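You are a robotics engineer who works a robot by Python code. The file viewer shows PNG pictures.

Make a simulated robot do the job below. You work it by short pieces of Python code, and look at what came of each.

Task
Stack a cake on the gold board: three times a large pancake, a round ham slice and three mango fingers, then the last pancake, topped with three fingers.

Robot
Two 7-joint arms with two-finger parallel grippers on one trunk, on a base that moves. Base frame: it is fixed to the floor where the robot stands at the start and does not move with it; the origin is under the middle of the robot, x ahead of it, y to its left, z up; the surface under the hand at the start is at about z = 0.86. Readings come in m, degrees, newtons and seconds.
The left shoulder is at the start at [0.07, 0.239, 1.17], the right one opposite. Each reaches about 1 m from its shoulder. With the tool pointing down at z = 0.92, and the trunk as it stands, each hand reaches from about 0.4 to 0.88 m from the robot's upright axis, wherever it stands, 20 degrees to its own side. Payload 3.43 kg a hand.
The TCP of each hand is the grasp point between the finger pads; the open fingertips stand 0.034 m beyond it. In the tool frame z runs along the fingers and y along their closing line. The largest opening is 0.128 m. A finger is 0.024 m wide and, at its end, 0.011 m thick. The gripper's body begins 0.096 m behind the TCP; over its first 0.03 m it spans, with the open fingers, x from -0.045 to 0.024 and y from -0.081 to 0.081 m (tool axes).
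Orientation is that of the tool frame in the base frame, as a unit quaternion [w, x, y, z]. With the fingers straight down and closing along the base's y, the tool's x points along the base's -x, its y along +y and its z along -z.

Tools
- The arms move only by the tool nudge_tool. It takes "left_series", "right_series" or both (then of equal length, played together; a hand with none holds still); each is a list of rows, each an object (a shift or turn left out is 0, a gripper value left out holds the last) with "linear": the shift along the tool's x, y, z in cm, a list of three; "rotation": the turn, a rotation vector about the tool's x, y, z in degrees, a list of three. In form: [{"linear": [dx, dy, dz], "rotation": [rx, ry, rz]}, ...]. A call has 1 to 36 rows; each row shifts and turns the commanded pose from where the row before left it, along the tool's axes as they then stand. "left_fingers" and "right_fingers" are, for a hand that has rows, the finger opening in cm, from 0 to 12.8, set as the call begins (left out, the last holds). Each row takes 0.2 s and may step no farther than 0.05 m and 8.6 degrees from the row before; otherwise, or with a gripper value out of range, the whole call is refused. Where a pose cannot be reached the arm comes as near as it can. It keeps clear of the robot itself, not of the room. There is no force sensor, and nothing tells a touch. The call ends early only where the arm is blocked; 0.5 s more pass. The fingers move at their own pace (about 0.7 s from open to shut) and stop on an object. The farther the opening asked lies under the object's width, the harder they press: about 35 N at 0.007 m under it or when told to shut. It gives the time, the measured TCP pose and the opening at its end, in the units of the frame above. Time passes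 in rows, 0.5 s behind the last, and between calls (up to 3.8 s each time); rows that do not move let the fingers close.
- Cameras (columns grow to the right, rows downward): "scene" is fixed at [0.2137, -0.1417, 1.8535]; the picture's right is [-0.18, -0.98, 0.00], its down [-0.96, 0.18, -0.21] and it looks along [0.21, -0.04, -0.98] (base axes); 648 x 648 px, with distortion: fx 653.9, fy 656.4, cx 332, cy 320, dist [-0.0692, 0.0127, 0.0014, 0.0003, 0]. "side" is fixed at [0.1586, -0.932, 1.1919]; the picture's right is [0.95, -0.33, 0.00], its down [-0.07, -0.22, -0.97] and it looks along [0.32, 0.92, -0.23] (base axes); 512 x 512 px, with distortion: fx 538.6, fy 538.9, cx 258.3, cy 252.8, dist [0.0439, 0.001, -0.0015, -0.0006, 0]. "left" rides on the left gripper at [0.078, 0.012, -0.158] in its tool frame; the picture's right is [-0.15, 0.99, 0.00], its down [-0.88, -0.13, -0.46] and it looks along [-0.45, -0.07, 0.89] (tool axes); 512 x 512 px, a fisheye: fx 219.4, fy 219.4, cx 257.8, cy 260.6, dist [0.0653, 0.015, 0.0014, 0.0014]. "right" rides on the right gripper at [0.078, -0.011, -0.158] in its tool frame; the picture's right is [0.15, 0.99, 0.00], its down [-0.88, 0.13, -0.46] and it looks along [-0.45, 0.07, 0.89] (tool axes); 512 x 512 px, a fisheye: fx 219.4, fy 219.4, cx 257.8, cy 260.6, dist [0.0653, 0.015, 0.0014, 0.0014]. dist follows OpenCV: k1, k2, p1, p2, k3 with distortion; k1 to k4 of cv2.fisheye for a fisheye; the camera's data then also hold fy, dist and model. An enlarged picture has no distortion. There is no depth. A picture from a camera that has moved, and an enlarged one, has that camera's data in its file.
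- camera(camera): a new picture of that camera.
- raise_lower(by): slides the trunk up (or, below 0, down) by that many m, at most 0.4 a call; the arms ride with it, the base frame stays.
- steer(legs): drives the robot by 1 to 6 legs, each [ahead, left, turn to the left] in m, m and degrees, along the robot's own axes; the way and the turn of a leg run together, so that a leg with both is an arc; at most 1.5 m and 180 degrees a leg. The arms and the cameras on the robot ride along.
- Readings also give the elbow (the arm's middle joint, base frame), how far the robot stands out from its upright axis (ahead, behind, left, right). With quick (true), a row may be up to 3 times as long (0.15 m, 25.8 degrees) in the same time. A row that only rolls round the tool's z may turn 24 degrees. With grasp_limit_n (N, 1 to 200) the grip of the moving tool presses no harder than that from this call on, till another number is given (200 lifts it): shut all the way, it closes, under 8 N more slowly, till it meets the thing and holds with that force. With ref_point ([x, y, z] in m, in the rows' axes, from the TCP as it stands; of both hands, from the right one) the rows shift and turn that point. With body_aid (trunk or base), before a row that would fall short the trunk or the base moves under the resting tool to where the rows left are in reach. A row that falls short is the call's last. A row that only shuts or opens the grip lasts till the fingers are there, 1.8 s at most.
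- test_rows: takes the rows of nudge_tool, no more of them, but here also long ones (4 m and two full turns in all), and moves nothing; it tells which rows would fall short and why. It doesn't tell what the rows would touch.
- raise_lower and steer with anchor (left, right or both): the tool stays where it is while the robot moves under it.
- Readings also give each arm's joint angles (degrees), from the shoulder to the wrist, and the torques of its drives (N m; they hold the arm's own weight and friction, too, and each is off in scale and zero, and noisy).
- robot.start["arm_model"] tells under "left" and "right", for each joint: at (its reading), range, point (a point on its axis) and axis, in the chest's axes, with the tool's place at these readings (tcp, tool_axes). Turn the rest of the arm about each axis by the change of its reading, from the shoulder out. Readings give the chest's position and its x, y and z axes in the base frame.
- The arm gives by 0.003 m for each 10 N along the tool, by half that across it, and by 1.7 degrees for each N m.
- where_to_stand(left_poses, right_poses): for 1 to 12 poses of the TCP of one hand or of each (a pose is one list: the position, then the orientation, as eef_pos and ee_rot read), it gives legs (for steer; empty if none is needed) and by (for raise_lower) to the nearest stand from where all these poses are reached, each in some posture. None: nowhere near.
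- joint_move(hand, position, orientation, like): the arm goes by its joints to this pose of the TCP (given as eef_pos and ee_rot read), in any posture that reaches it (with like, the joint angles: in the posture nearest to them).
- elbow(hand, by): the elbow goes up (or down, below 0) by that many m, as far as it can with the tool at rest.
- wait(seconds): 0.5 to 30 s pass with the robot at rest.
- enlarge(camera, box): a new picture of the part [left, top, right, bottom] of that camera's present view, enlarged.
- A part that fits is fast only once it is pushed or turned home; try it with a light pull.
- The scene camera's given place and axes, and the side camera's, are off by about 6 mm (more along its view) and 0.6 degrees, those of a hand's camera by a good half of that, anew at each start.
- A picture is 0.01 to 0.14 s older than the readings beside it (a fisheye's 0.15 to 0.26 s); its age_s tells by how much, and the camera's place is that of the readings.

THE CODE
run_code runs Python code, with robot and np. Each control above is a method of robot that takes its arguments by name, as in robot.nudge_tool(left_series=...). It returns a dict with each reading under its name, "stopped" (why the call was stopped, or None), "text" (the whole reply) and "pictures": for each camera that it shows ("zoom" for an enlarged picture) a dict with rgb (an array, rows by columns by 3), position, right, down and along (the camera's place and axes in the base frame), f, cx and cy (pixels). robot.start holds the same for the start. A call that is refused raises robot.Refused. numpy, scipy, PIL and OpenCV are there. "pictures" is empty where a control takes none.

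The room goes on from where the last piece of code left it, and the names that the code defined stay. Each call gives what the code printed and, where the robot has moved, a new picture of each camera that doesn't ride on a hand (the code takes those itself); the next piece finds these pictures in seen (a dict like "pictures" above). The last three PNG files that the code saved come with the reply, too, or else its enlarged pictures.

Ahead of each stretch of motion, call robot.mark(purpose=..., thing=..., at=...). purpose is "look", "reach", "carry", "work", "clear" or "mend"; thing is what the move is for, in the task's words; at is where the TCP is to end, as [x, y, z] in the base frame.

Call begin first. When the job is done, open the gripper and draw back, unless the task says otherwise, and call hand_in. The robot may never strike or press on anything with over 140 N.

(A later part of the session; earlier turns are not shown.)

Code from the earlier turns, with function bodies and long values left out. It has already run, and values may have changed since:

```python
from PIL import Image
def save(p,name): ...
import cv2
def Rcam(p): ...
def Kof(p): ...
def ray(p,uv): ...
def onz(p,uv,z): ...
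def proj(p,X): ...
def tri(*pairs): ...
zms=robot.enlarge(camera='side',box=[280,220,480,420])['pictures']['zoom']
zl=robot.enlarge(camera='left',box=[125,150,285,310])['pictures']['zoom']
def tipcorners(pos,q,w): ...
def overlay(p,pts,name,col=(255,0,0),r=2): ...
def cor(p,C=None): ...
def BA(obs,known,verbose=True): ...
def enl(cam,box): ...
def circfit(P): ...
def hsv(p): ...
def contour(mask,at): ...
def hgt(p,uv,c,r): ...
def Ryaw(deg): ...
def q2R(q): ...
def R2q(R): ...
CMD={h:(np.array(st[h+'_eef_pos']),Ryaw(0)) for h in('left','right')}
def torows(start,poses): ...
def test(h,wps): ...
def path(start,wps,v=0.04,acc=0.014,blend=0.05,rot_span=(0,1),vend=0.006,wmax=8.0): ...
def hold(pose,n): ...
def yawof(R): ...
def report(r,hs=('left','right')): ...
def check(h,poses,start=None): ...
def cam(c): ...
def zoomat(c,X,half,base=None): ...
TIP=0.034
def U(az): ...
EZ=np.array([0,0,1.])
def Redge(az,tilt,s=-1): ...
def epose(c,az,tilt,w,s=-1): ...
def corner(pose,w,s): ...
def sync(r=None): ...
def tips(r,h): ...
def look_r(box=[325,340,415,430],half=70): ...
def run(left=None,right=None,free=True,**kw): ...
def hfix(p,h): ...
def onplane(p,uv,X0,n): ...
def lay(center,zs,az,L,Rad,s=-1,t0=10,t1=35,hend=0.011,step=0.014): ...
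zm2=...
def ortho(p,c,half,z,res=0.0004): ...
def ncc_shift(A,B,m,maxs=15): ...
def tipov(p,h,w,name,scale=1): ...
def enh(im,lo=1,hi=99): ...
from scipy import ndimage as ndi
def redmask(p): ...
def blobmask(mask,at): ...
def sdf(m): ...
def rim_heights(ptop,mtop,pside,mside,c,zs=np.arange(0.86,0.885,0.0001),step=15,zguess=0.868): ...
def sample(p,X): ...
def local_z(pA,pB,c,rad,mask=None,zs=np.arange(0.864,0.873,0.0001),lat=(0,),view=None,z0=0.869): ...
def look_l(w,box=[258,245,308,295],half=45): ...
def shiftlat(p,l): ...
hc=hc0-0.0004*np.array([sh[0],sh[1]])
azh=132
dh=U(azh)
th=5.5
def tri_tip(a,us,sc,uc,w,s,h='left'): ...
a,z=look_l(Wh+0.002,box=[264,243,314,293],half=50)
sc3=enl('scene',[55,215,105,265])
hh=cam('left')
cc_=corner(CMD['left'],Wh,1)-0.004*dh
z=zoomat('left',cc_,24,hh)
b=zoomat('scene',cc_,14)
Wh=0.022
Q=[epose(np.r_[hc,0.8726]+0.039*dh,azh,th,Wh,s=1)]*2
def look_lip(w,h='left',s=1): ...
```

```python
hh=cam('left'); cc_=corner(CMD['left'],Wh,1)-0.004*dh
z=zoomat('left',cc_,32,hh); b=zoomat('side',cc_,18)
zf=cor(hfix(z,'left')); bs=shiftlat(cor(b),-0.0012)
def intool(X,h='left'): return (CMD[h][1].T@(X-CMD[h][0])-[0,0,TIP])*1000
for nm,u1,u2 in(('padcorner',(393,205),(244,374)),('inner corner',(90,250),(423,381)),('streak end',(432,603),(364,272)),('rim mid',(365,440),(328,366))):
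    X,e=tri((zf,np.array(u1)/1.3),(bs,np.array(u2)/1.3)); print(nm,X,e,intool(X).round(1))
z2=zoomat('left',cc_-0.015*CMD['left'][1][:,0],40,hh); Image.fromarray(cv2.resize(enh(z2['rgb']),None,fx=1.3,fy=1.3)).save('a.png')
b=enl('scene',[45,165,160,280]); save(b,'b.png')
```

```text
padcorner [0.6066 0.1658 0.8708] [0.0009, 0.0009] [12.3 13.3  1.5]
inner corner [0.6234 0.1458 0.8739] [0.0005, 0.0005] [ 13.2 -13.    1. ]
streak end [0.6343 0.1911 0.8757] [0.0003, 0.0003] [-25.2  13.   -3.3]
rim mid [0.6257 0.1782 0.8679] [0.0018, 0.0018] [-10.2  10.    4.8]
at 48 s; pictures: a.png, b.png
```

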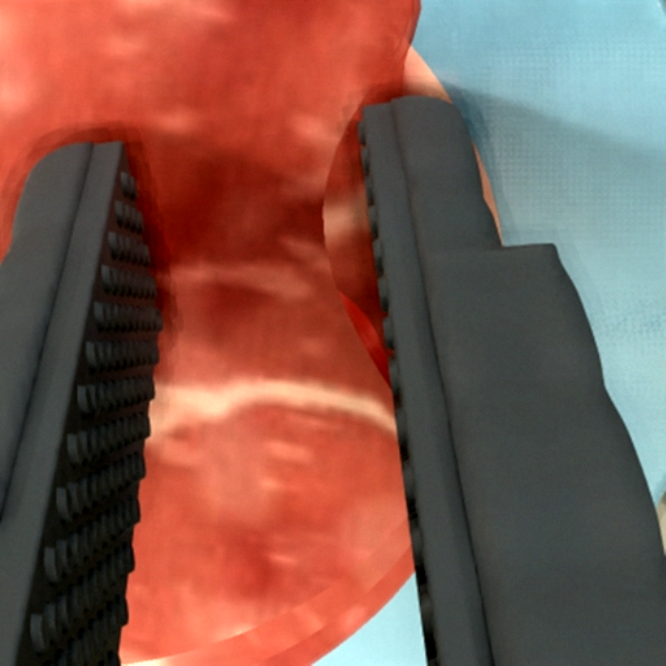

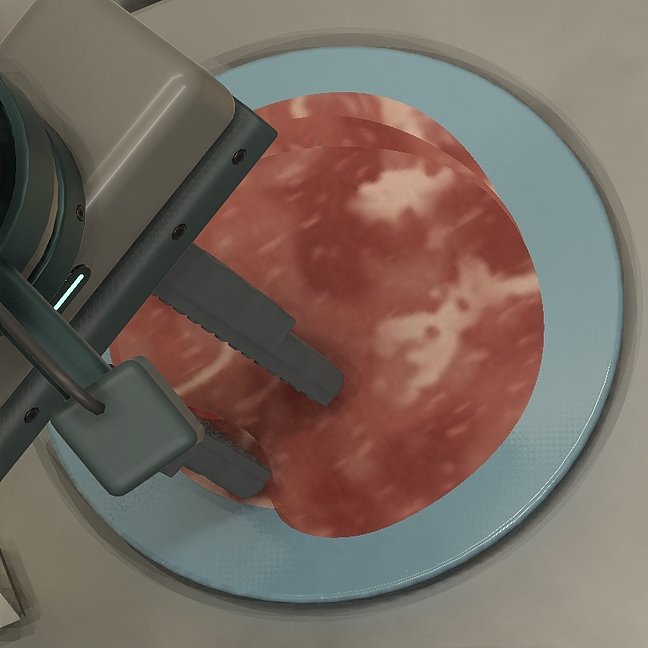

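```python
p,R=CMD['left']; tx=R[:,0]
Q=[(p+0.003*dh,R),(p+0.0065*dh-0.002*tx,R),(p+0.007*dh-0.009*tx,R),(p+0.007*dh-0.017*tx,R),(p+0.007*dh-0.021*tx,R)]
robot.mark(purpose='mend',thing='round ham slice',at=list(Q[-1][0]))
r=run(left=Q,free=False)
look_lip(Wh)
```

```text
left pos [0.6309, 0.1866, 0.9088] err mm [-2.3  0.6  1.3] rot err [ 0.1   0.31 -0.02] yaw 42.0 grip 0.0228 q [88.5, 38.9, -91.4, 100.3, -92.9, 82.5, -76.5] tq [23.19, 0.29, 7.73, -0.71, -0.2, 0.03, 0.02]
t 49.7 stopped None chest [0.0042, -0.0002, 1.1694]
at 50 s; pictures: scene, side, a.png, b.png, c.png
```

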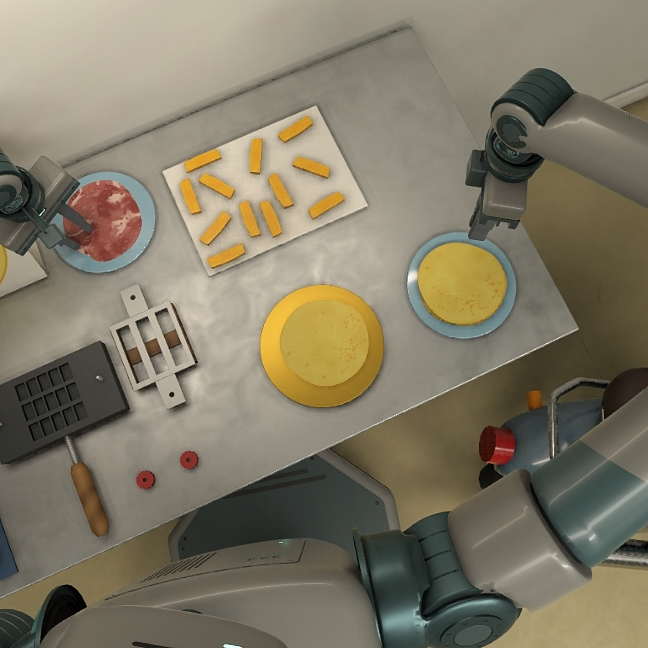

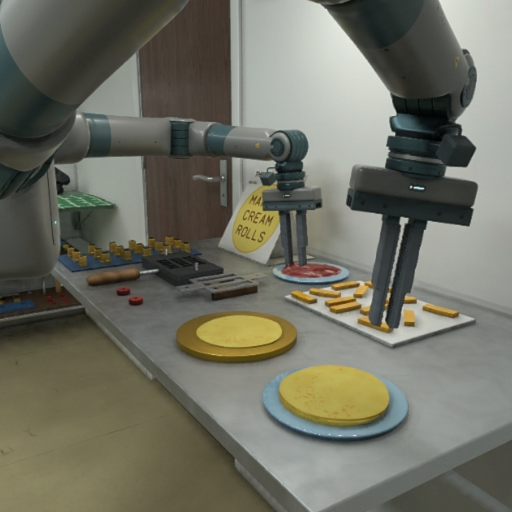

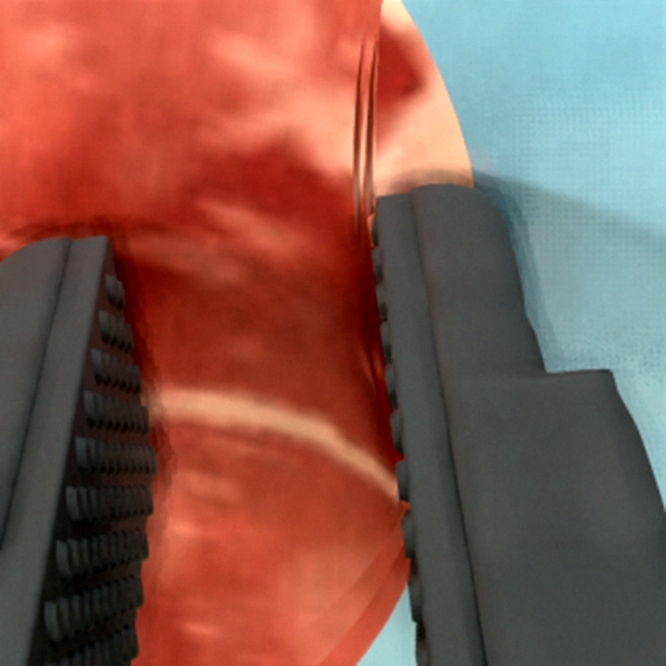

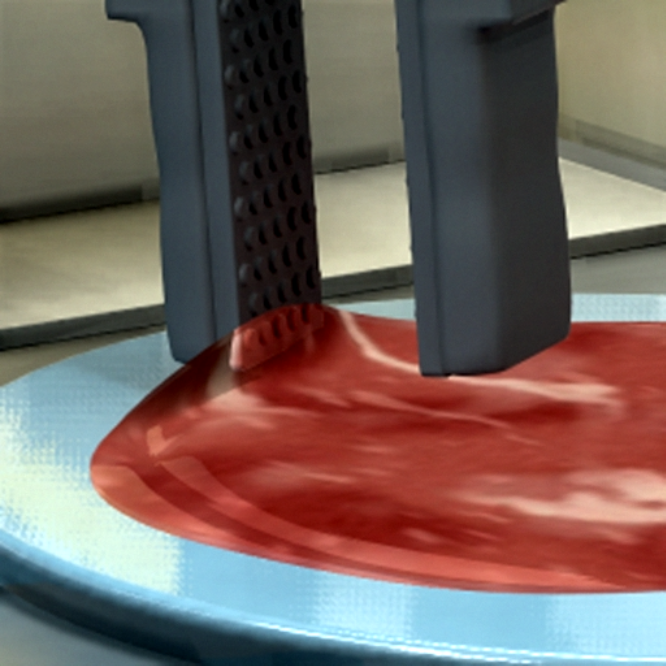

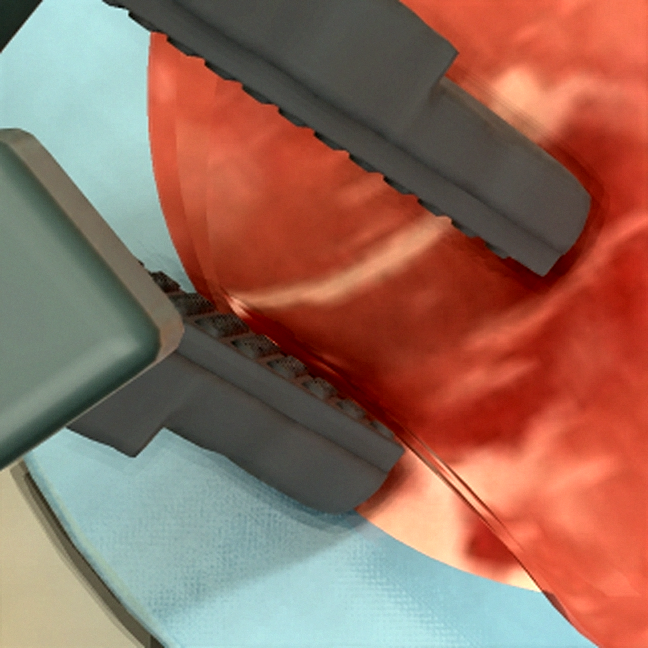

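```python
p,R=CMD['left']
robot.mark(purpose='work',thing='round ham slice',at=list(p+0.007*dh-0.0012*EZ))
r=run(left=[(p+0.004*dh-0.001*EZ,R)],free=False,lf=1.2,grasp_limit_n=3)
look_lip(0.012); Image.open('b.png').save('b1.png')
p,R=CMD['left']
r=run(left=[(p+0.002*dh-0.0004*EZ,R)]*3,free=False,lf=0,grasp_limit_n=6)
look_lip(0.002)
im=np.hstack([np.array(Image.open('b1.png')),np.array(Image.open('b.png'))]); Image.fromarray(im).save('d.png')
```

```text
left pos [0.63, 0.1908, 0.9078] err mm [-0.5  1.8  1.3] rot err [ 0.14  0.2  -0.02] yaw 42.0 grip 0.0118 q [88.4, 39.5, -91.4, 100.9, -93.1, 82.5, -76.4] tq [25.21, -1.02, 7.07, 0.06, 0.12, -0.02, 0.09]
t 51.3 stopped None chest [0.0041, -0.0002, 1.1694]
left pos [0.628, 0.1917, 0.9074] err mm [-1.2  1.2  1.3] rot err [-0.24 -0.07 -0.02] yaw 42.0 grip 0.0017 q [88.3, 39.9, -91.3, 101.3, -93.2, 82.2, -76.4] tq [24.16, -1.47, 7.84, -1.04, 0.15, 0.03, -0.05]
t 52.4 stopped None chest [0.0041, -0.0002, 1.1694]
at 52 s; pictures: scene, side, b.png, c.png, d.png
```

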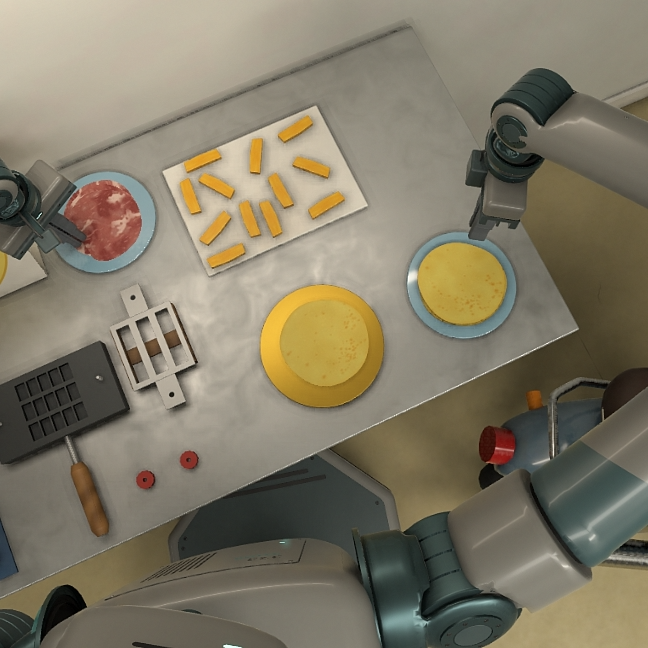

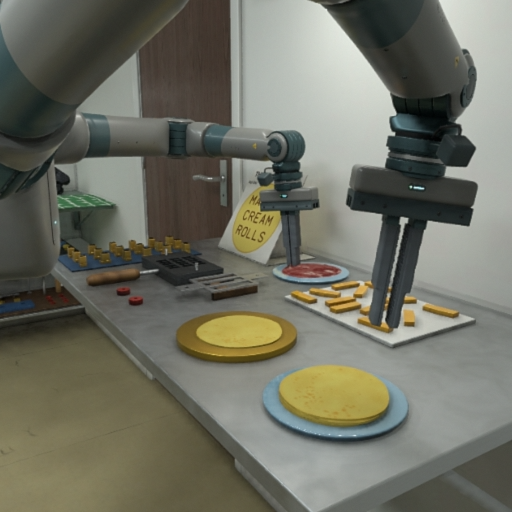

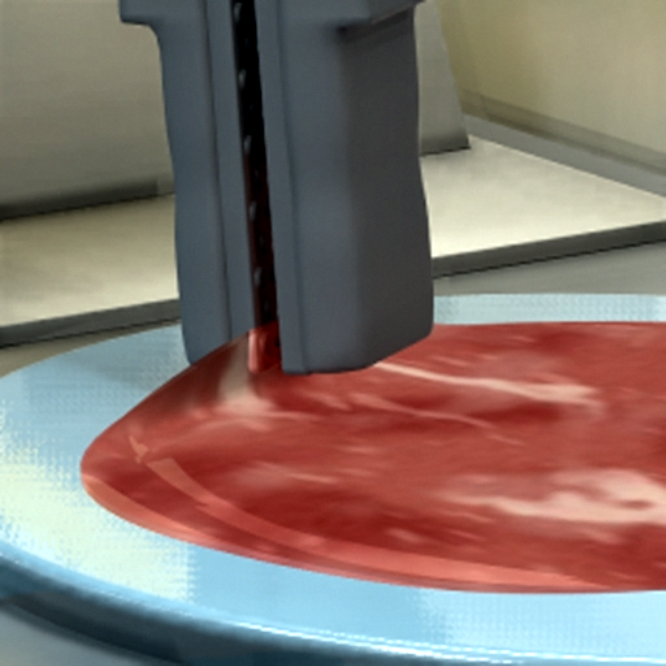

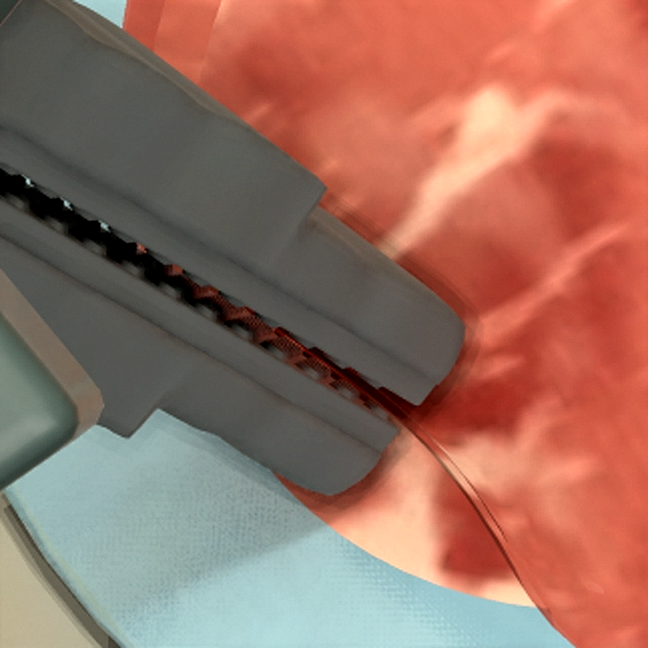

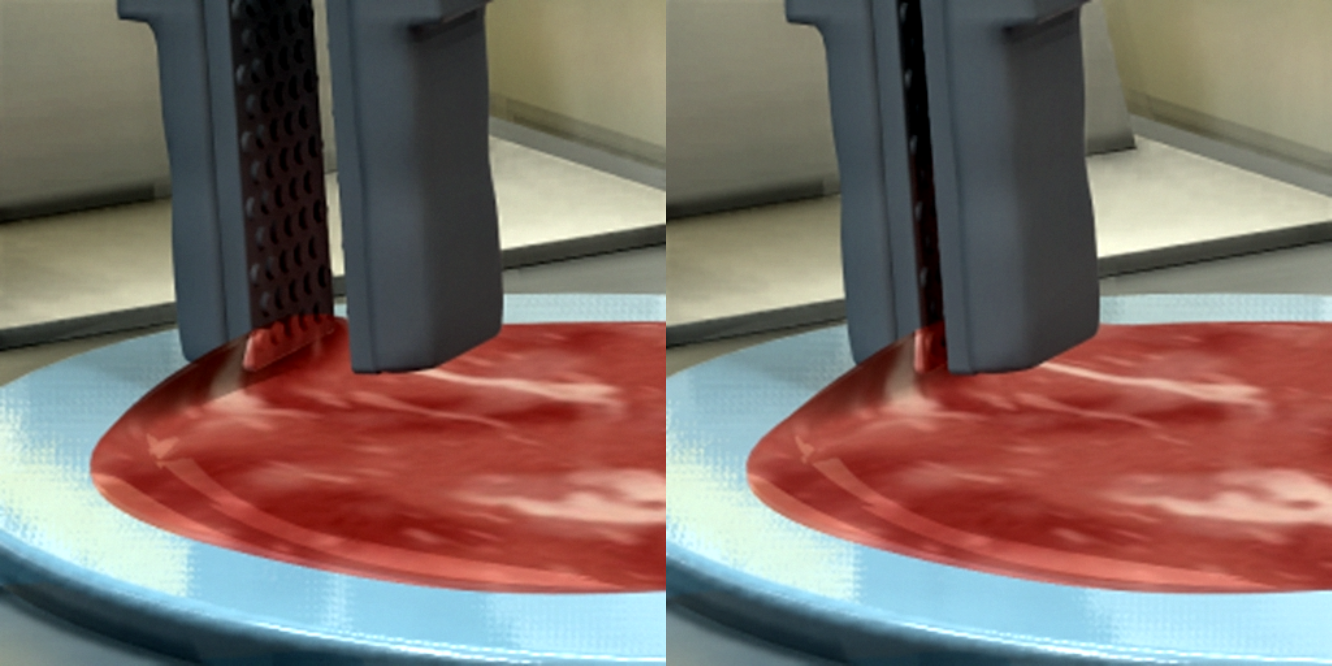

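```python
p,R=CMD['left']; tipp=corner(CMD['left'],0,1); dv=np.r_[tipp[:2]-hc,0]; print(np.linalg.norm(dv),np.degrees(np.arctan2(dv[1],dv[0]))); dv/=np.linalg.norm(dv)
top=epose(np.r_[hc,0.869+0.14]-0.035*dv,azh,6,0,s=1)
robot.mark(purpose='carry',thing='round ham slice',at=list(top[0]))
r=run(left=path(CMD['left'],[p+0.045*EZ-0.012*dv,top],v=0.02,acc=0.005,vend=0.004,blend=0.05))
a=enl('side',[245,170,375,300]); save(a,'a.png')
hh=cam('left'); z=zoomat('left',np.r_[hc,0.92],80,hh); save(z,'b.png')
b=enl('scene',[40,150,190,300]); save(b,'c.png')
```

```text
0.046110250418605746 104.90738332693864
left pos [0.6484, 0.1133, 1.0427] err mm [-1.5  1.  -0.1] rot err [-0.3   0.11  0.12] yaw 42.0 grip 0.0017 q [98.8, 29.3, -86.4, 93.1, -83.6, 91.4, -73.5] tq [25.45, -2.67, 7.15, -1.47, 0.0, 0.12, 0.08]
t 55.2 stopped None chest [0.0035, -0.0006, 1.1699]
at 56 s; pictures: scene, side, a.png, b.png, c.png
```

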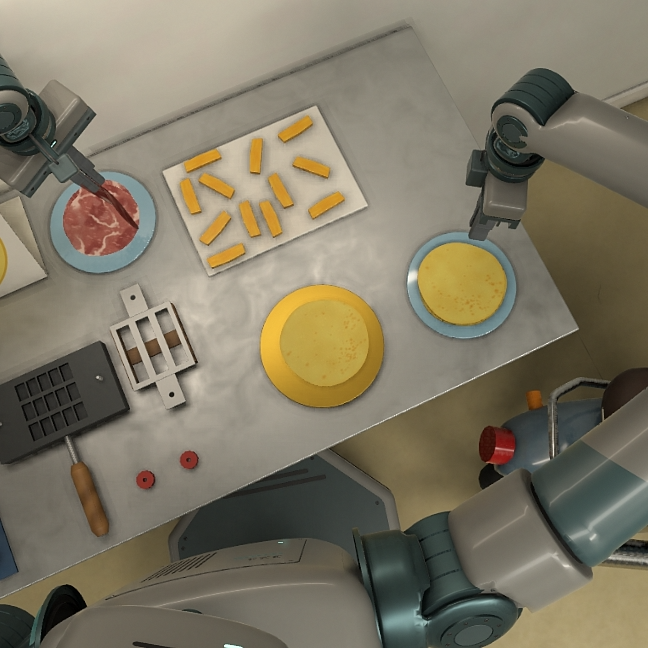

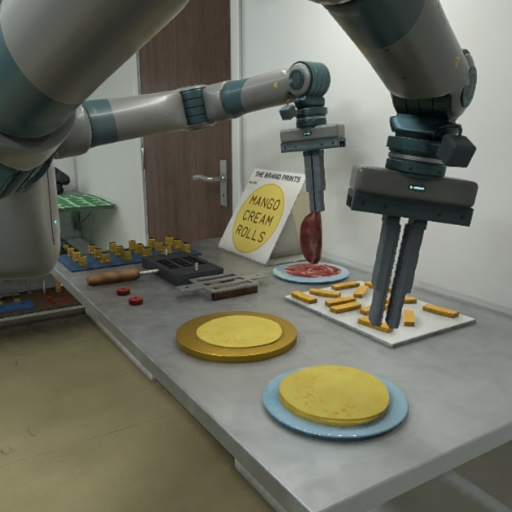

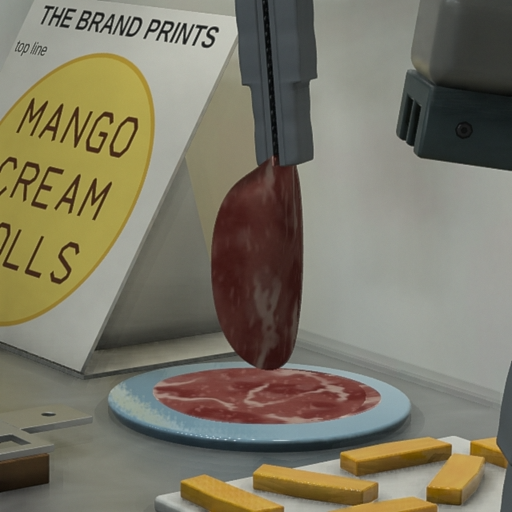

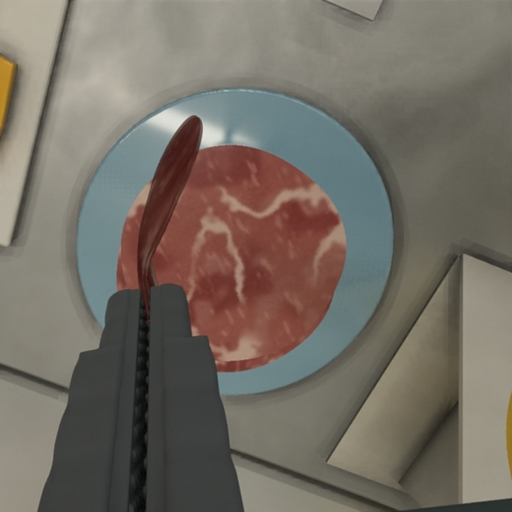

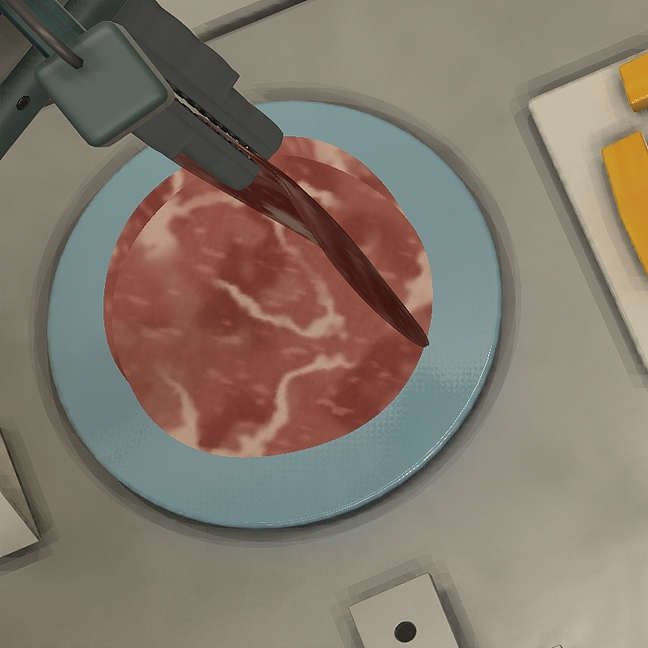

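```python
tipp=corner(CMD['left'],0,1); zf=cor(hfix(z,'left')); As=shiftlat(cor(a),-0.0012)
X,e=tri((zf,(196,116)),(cor(b),(427,344))); print('near edge',X,e,intool(X),proj(As,X))
sil=[(262,165),(235,183),(218,215),(212,260),(216,310),(235,348),(270,369),(290,352),(300,300),(303,240),(300,190)]
Xs=onplane(As,sil,tipp,dh); print(np.array([intool(x) for x in Xs]).round(0)); print(Xs[:,2])
```

```text
near edge [0.6028 0.0814 0.92  ] [0.0052, 0.0052] [55.4337 21.0687 87.3005] [221.9914 337.2386]
[[ 34.  -0.  -2.]
 [ 69.   0.   3.]
 [ 89.   2.  16.]
 [ 95.   4.  38.]
 [ 89.   7.  66.]
 [ 65.  10.  91.]
 [ 17.  12. 113.]
 [-11.  12. 110.]
 [-24.   9.  82.]
 [-26.   5.  49.]
 [-19.   2.  19.]]
[1.0108 1.0062 0.9927 0.9704 0.943  0.9174 0.8952 0.8988 0.9262 0.9602 0.9894]
at 56 s; pictures: none, as the robot has not moved
```

```python
cc0=np.array([0.3895,-0.166]); azl=45; dl=U(azl)
LP=lay(cc0-0.002*dl[:2],0.875,azl,0.116,0.061,s=1,t0=8,t1=35,hend=0.0105)
T=path(CMD['left'],[LP[0][0]-0.004*dl+0.016*EZ,LP[0]],v=0.035,acc=0.008,vend=0.004,blend=0.03,rot_span=(0,0.9))
if check('left',T+LP[1:]):
    robot.mark(purpose='carry',thing='round ham slice',at=list(LP[-1][0]))
    k=7
    r=run(left=T+LP[1:k])
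    a=enl('side',[150,220,320,390]); save(a,'a.png')
    hh=cam('left'); z=zoomat('left',np.r_[cc0,0.88],80,hh); save(z,'b.png')
    sc1=enl('scene',[250,275,395,420]); save(sc1,'c.png')
```

```text
left 32 every row is in reach
left pos [0.387, -0.1664, 0.9868] err mm [-0.2  1.9 -0.4] rot err [ 0.2  -0.1  -0.02] yaw -45.0 grip 0.0017 q [87.4, 2.0, -81.2, 108.1, -80.4, 81.5, -119.1] tq [21.97, -1.02, 7.18, -1.35, 0.2, -0.37, 0.07]
t 63.4 stopped None chest [0.0048, -0.0014, 1.1719]
at 64 s; pictures: scene, side, a.png, b.png, c.png
```

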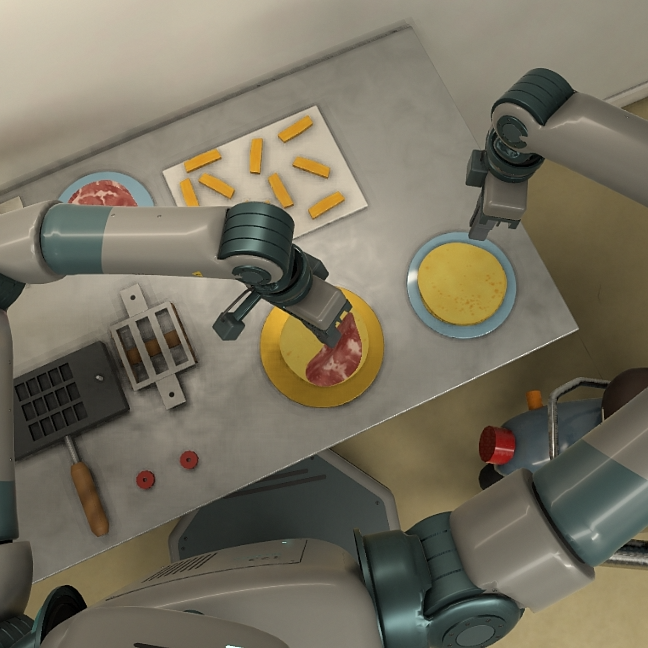

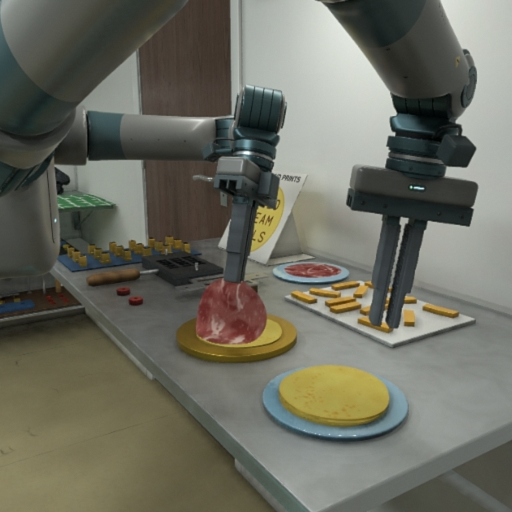

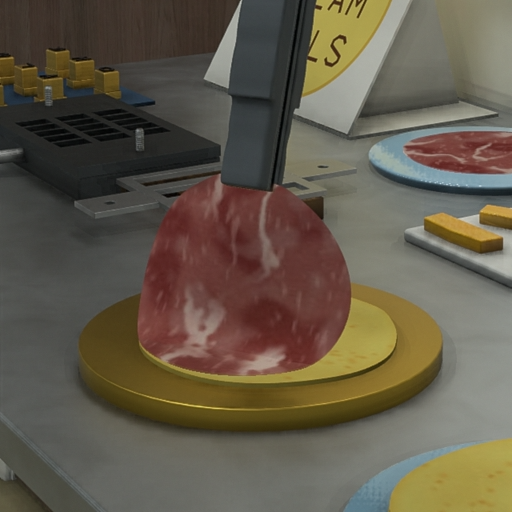

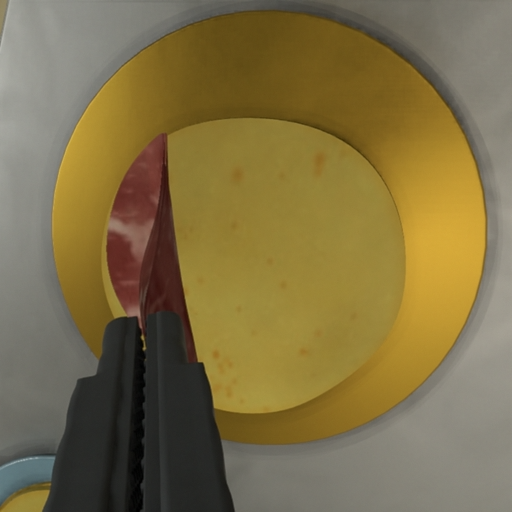

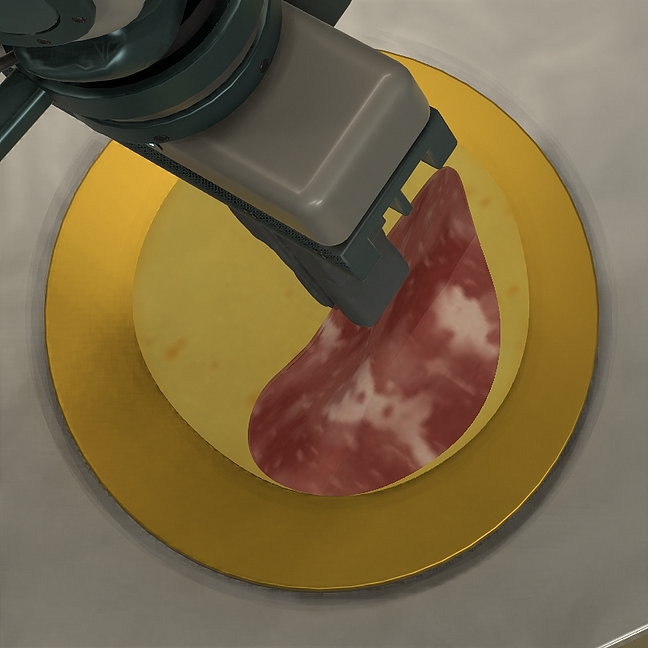

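```python
rest=LP[k:]; tx=CMD['left'][1][:,0]
rest=[(p+(0.002*dl-0.003*tx)*min(1,(i+1)/4),R) for i,(p,R) in enumerate(rest)]
r=run(left=rest)
a=enl('side',[165,260,315,410]); save(a,'a.png')
sc1=enl('scene',[250,275,395,420]); save(sc1,'b.png')
hh=cam('left'); z=zoomat('left',np.r_[cc0,0.875],80,hh); save(z,'c.png')
```

```text
left pos [0.4403, -0.1172, 0.9157] err mm [-2.   0.2  2.3] rot err [-0.13 -0.15 -0.22] yaw -45.0 grip 0.0017 q [73.9, 13.9, -79.2, 102.7, -77.8, 76.5, -140.0] tq [23.43, -1.74, 8.28, 0.37, 0.54, -0.3, -0.14]
t 66.3 stopped None chest [0.006, -0.0025, 1.1728]
at 66 s; pictures: scene, side, a.png, b.png, c.png
```

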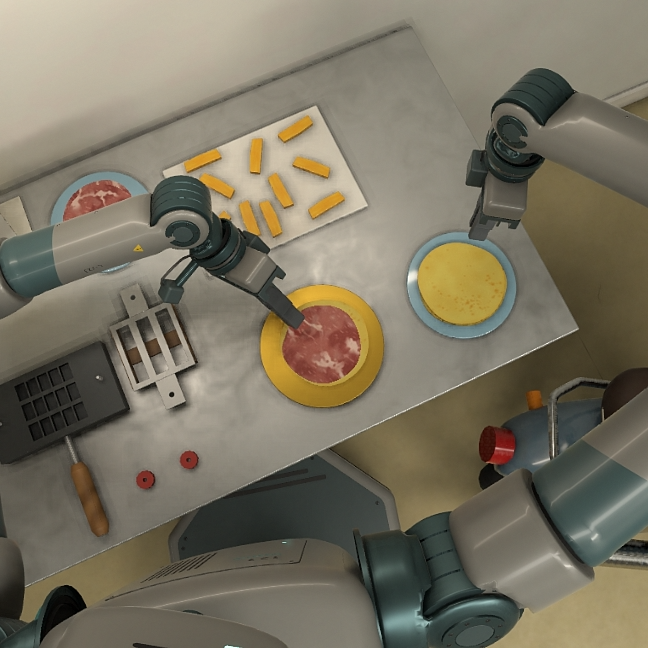

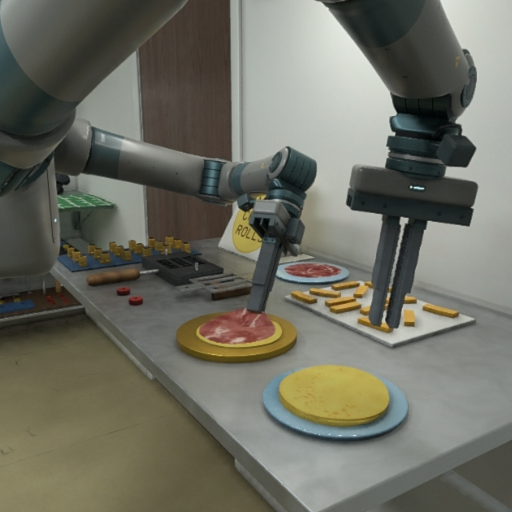

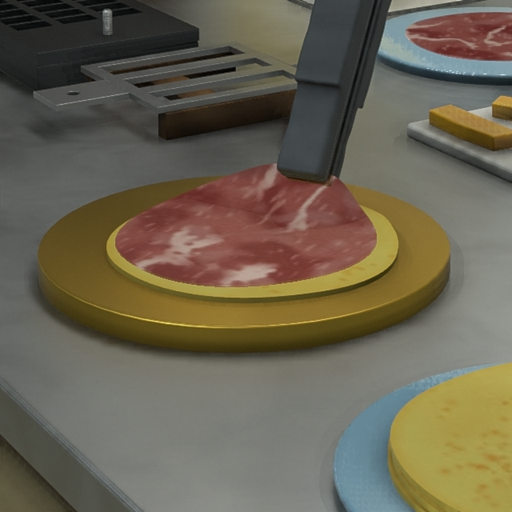

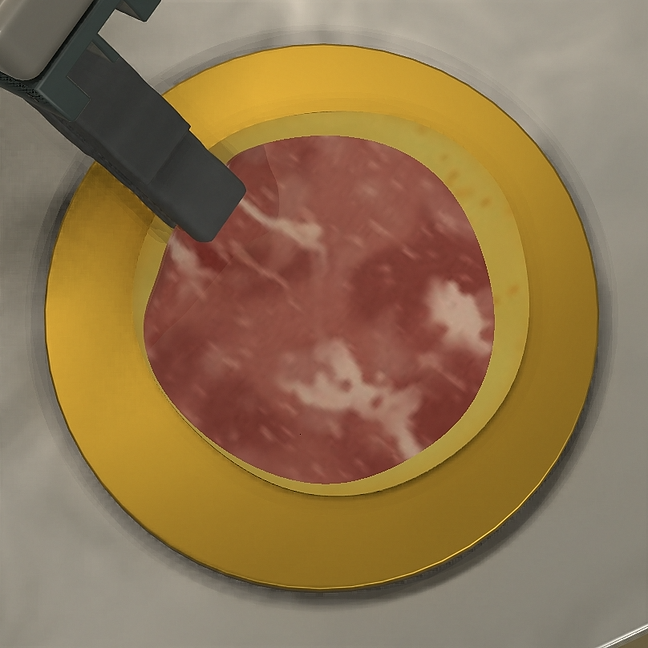

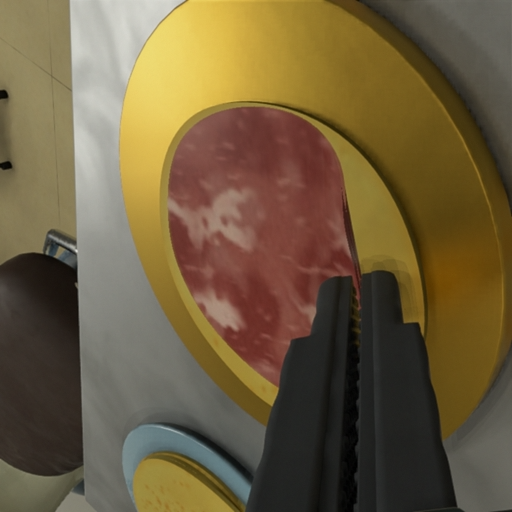

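```python
def mango_mask(p):
    H=hsv(p); return (H[...,0]>=12)&(H[...,0]<=26)&(H[...,1]>150)&(H[...,2]>90)
def mangos(p,z,amin=0.0005,amax=0.0016):
    m=ndi.binary_opening(mango_mask(p),iterations=1); lab,n=ndi.label(m); out=[]
    for i in range(1,n+1):
        yy,xx=np.nonzero(lab==i)
        if len(xx)<200: continue
        ct=max(cv2.findContours((lab==i).astype(np.uint8),cv2.RETR_EXTERNAL,cv2.CHAIN_APPROX_NONE)[0],key=len).reshape(-1,2).astype(float)
        X=onz(p,ct,z)[:,:2]; ar=cv2.contourArea((X*1000).astype(np.float32))/1e6
        if not amin<ar<amax: continue
        M=cv2.moments((X*1000).astype(np.float32)); c=np.array([M['m10'],M['m01']])/M['m00']/1000
        ang=0.5*np.degrees(np.arctan2(2*M['mu11'],M['mu20']-M['mu02'])); u=U(ang)[:2]; v=U(ang+90)[:2]
        l=(X-c)@u; w=(X-c)@v; mid=np.abs(l)<0.012
        c2=c+u*(l.max()+l.min())/2+v*(w[mid].max()+w[mid].min())/2
        out.append(dict(c=c2,ang=ang,L=l.max()-l.min(),W=w[mid].max()-w[mid].min(),poly=X,px=(xx.mean(),yy.mean())))
    return out
MG=mangos(cor(zm2),0.8705)
for i,m in enumerate(MG):
    u=U(m['ang'])[:2]; v=U(m['ang']+90)[:2]; free=[]
    for s in(1,-1):
        best=0.06
        for j,o in enumerate(MG):
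            if j==i: continue
            l=(o['poly']-m['c'])@u; w=s*(o['poly']-m['c'])@v; kk=(np.abs(l)<0.0145)&(w>0)
            if kk.any(): best=min(best,w[kk].min())
        free.append(round(best*1000,1))
    print(i,m['c'],'ang %.1f L %.1f W %.1f'%(m['ang'],m['L']*1000,m['W']*1000),np.round(m['px']),'free',free)
im=zms['rgb'].copy()
for m in MG:
    for z_,col in((0.875,(255,0,0)),):
        for sl in(1,-1):
            for sw in(1,-1):
                X=np.r_[m['c']+sl*0.028*U(m['ang'])[:2]+sw*0.007*U(m['ang']+90)[:2],z_]; u=proj(cor(zms),X); cv2.circle(im,(int(round(u[0])),int(round(u[1]))),1,col,-1)
Image.fromarray(cv2.resize(im[130:340],None,fx=2,fy=2)).save('a.png')
ML=mangos(cor(zl),0.8705)
for m in ML: 
    j=np.argmin([np.linalg.norm(m['c']-o['c']) for o in MG]); print(j,((m['c']-MG[j]['c'])*1000).round(1),'%.1f %.1f %.1f'%(m['ang'],m['L']*1000,m['W']*1000))
```

```text
0 [ 0.7477 -0.1893] ang -65.3 L 61.5 W 21.7 [416. 135.] free [60.0, np.float64(56.9)]
1 [ 0.7136 -0.1152] ang -13.2 L 63.6 W 18.8 [299. 214.] free [np.float64(55.3), 60.0]
2 [ 0.7236 -0.0287] ang -76.0 L 61.1 W 22.3 [142. 226.] free [60.0, np.float64(22.7)]
3 [ 0.6772 -0.202 ] ang 57.5 L 61.7 W 21.2 [462. 246.] free [60.0, 60.0]
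4 [ 0.6761 -0.0461] ang 48.8 L 62.0 W 19.0 [185. 298.] free [np.float64(37.5), 60.0]
5 [ 0.6455 -0.1439] ang 17.0 L 63.1 W 19.0 [371. 316.] free [np.float64(23.1), np.float64(50.5)]
6 [0.6642 0.0002] ang 10.8 L 64.1 W 18.8 [107. 332.] free [60.0, np.float64(27.2)]
7 [ 0.6087 -0.2119] ang -67.9 L 61.6 W 20.3 [504. 356.] free [np.float64(53.1), 60.0]
8 [ 0.6081 -0.0872] ang 10.1 L 62.3 W 18.9 [281. 398.] free [np.float64(26.3), np.float64(23.4)]
9 [ 0.6028 -0.1223] ang 12.1 L 62.8 W 18.7 [344. 395.] free [np.float64(24.0), np.float64(24.4)]
10 [ 0.6029 -0.0332] ang -48.6 L 61.3 W 20.0 [182. 425.] free [np.float64(36.3), np.float64(37.7)]
11 [ 0.5544 -0.0424] ang -75.5 L 61.2 W 19.3 [214. 504.] free [np.float64(30.9), 60.0]
10 [-0.7 -1. ] -49.0 61.1 18.4
9 [-0.4 -1.6] 12.2 60.7 18.8
8 [ 3.8 -0.9] 8.1 52.1 19.0
7 [-0.3 -2.3] -68.2 61.5 18.5
6 [-0.2 -1. ] 10.5 61.7 18.6
5 [-0.8 -1.8] 22.6 60.5 19.6
4 [-1.2 -1.2] 48.7 60.6 19.7
3 [-5.9 -9.9] 60.6 41.6 22.5
1 [-0.6 -1.7] -13.6 62.7 18.3
2 [-0.4 -1.2] -75.9 60.6 20.1
at 66 s; pictures: a.png
```

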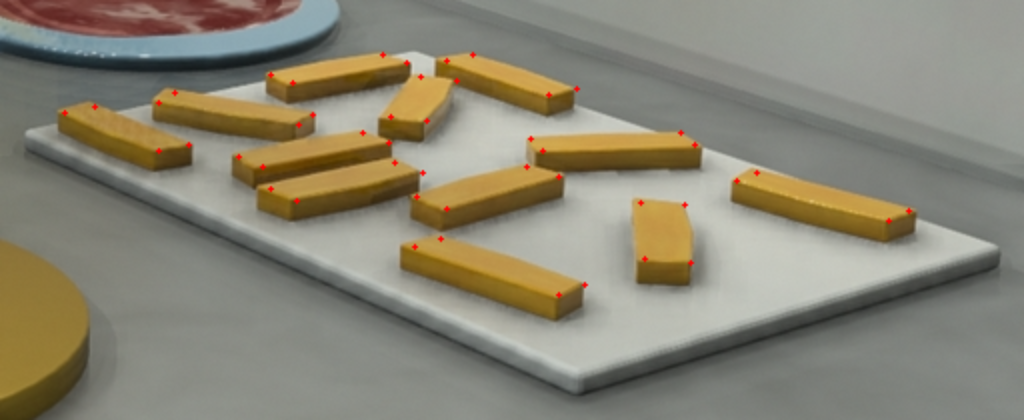

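```python
ZT=0.8655   # tray top
OFFL=np.array([0.0008,0.0008,0.001])
def pickpose(i,yaw,dz=0.0022,off=(0,0)):
    return (np.r_[MG[i]['c']+off,ZT+dz+TIP]+OFFL,Ryaw(yaw))
p,R=CMD['left']
gp=pickpose(11,-75.5)
C1=hold((p,R),1)+path(CMD['left'],[(p+0.02*dl+0.018*EZ,None)],v=0.015,acc=0.008,vend=0.012)
C2=path(C1[-1],[np.r_[gp[0][:2]-0.06*dl[:2],0.955],gp[0]+0.04*EZ,gp],v=0.035,acc=0.012,vend=0.003,blend=0.04,rot_span=(0,0.8))
if check('left',C1+C2):
    robot.mark(purpose='clear',thing='round ham slice',at=list(C1[-1][0]))
    r=run(left=C1,lf=0.8,quiet=True)
    robot.mark(purpose='reach',thing='mango finger',at=list(gp[0]))
    C2=path(CMD['left'],[np.r_[gp[0][:2]-0.06*dl[:2],0.955],gp[0]+0.04*EZ,gp],v=0.035,acc=0.012,vend=0.003,blend=0.04,rot_span=(0,0.8))
    r=run(left=C2,lf=3.0,grasp_limit_n=8)
    a=zoomat('side',gp[0]-[0,0,0.03],30); tipov(cor(a),'left',0.032,'a.png')
    hh=cam('left'); z=zoomat('left',gp[0]-[0,0,0.03],50,hh); save(z,'b.png')
    sc1=enl('scene',[250,275,395,420]); save(sc1,'c.png')
```

```text
left 15 every row is in reach
left pos [0.5562, -0.0393, 0.9032] err mm [1.  2.3 0.5] rot err [ 0.11 -0.23  0.04] yaw -75.5 grip 0.0299 q [85.6, 11.7, -89.0, 97.8, -94.5, 90.8, -169.4] tq [25.43, -1.64, 6.82, -0.23, -0.02, 0.0, 0.13]
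t 70.7 stopped None chest [0.0062, -0.0026, 1.1728]
at 71 s; pictures: scene, side, a.png, b.png, c.png
```

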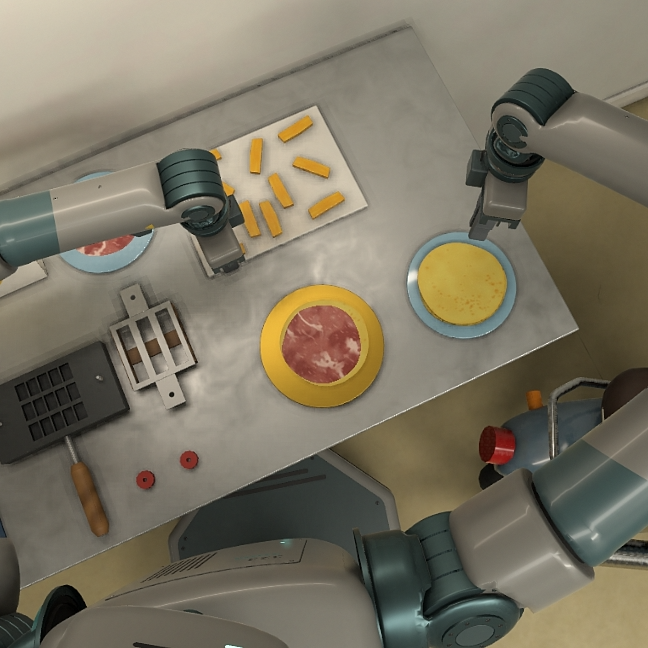

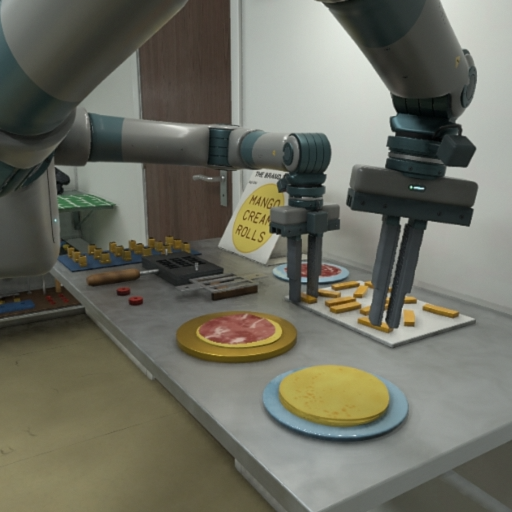

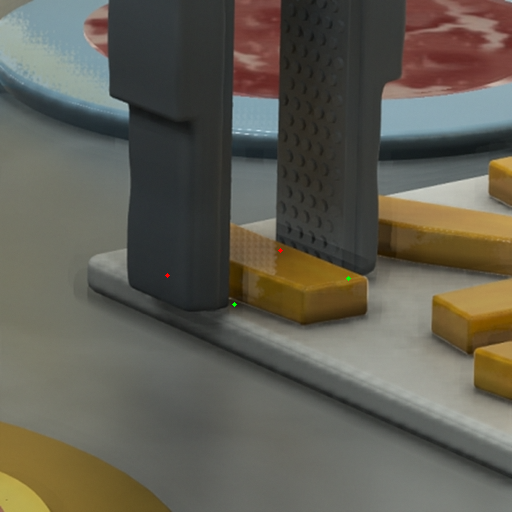

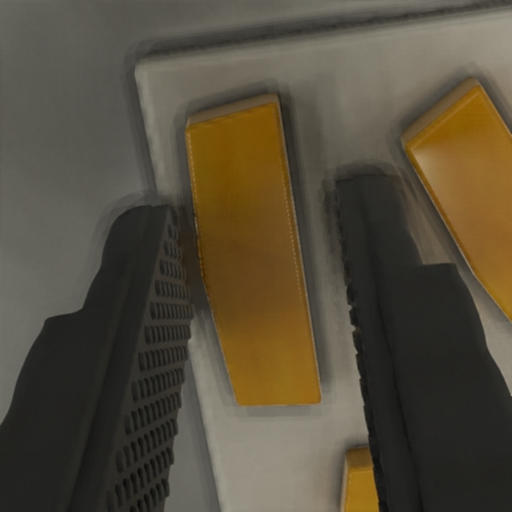

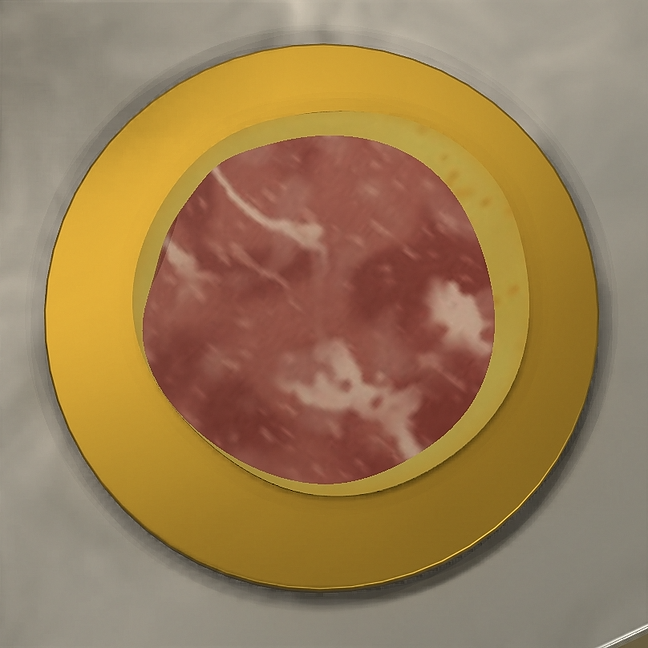

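```python
aS=enl('side',[190,285,290,385]); Image.fromarray(cv2.resize(aS['rgb'][80:400],None,fx=2,fy=2,interpolation=cv2.INTER_CUBIC)).save('a.png')
mH=blobmask(redmask(sc1)&(hsv(sc1)[...,0]<12)|(hsv(sc1)[...,0]>170),(324,324)); ct=contour(mH,(324,324)); h1c=circfit(onz(cor(sc1),ct,0.876)); print(h1c)
print(local_z(cor(sc1),cor(aS),h1c[0],0.04,lat=np.arange(-0.002,0.0021,0.0004),zs=np.arange(0.872,0.88,0.0002)))
```

```text
(array([ 0.388 , -0.1626]), np.float64(0.059263956823227736), np.float64(0.00225645877417896))
(0.992, 0.8744, -0.0016)
at 71 s; pictures: a.png
```

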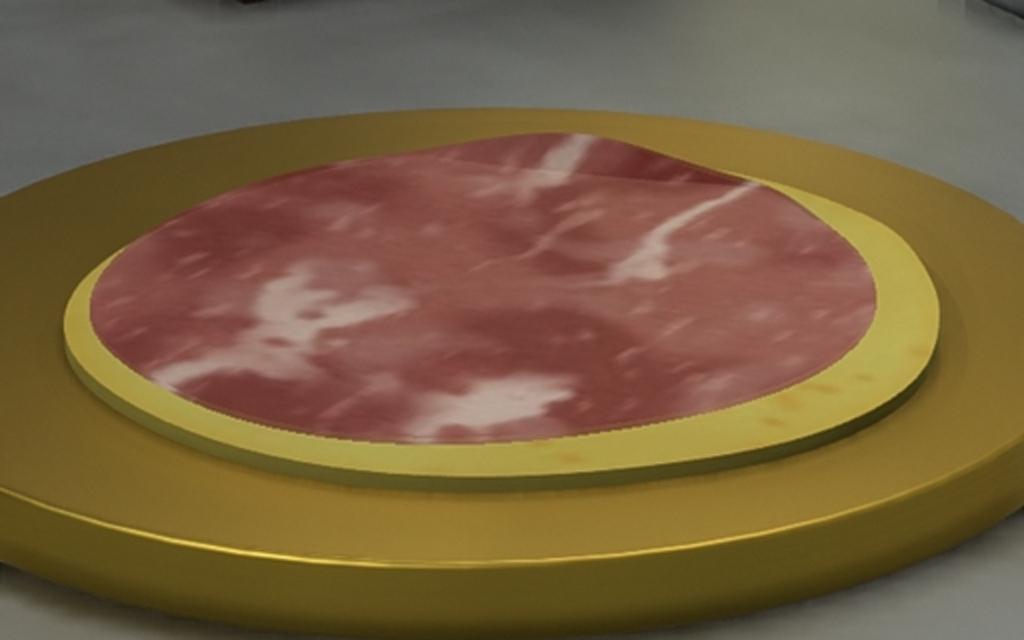

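```python
cc=np.array([0.3885,-0.164]); RT=0.033
SLOT={'A':(190,-80),'B':(70,-20),'C':(310,40)}
def slotpose(k,zs,delta=0.0027,yaw=None,off=(0,0)):
    ph,y=SLOT[k]; return (np.r_[cc+RT*U(ph)[:2]+off,zs+delta+0.0003+TIP]+OFFL,Ryaw(y if yaw is None else yaw))
def grip_mango():
    robot.mark(purpose='reach',thing='mango finger',at=list(CMD['left'][0]))
    r=run(left=hold(CMD['left'],1),lf=0,grasp_limit_n=6,quiet=True); w=r['left_grip_width']; print('grip',w,r['time_s'])
    assert 0.012<w<0.022,w
    return w
def carry_mango(sp,ztop):
    p=CMD['left'][0]; zt=max(ztop+TIP+0.028,p[2]+0.04)
    T=path(CMD['left'],[np.r_[p[:2],zt],np.r_[sp[0][:2],max(zt,sp[0][2]+0.03)],sp],v=0.04,acc=0.012,vend=0.002,blend=0.035,rot_span=(0.1,0.88))
    assert check('left',T)
    robot.mark(purpose='carry',thing='mango finger',at=list(sp[0]))
    return run(left=T)
def look_place(w):
    c=corner(CMD['left'],0,1)
    a=zoomat('side',np.r_[cc,c[2]],55); tipov(cor(a),'left',w+0.002,'a.png',2)
    hh=cam('left'); z=zoomat('left',c,75,hh); save(z,'b.png')
w=grip_mango()
r=carry_mango(slotpose('A',0.8752),0.885)
look_place(w)
```

```text
grip 0.0186 72.4
left 11 every row is in reach
left pos [0.3591, -0.167, 0.9136] err mm [2.3 1.9 0.4] rot err [ 0.    0.   -0.02] yaw -80.0 grip 0.0186 q [87.3, -8.3, -90.8, 110.8, -92.8, 90.6, -141.0] tq [20.29, -1.03, 6.87, -1.1, -0.11, 0.15, -0.06]
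t 75.0 stopped None chest [0.0045, -0.003, 1.1685]
at 75 s; pictures: scene, side, a.png, b.png
```

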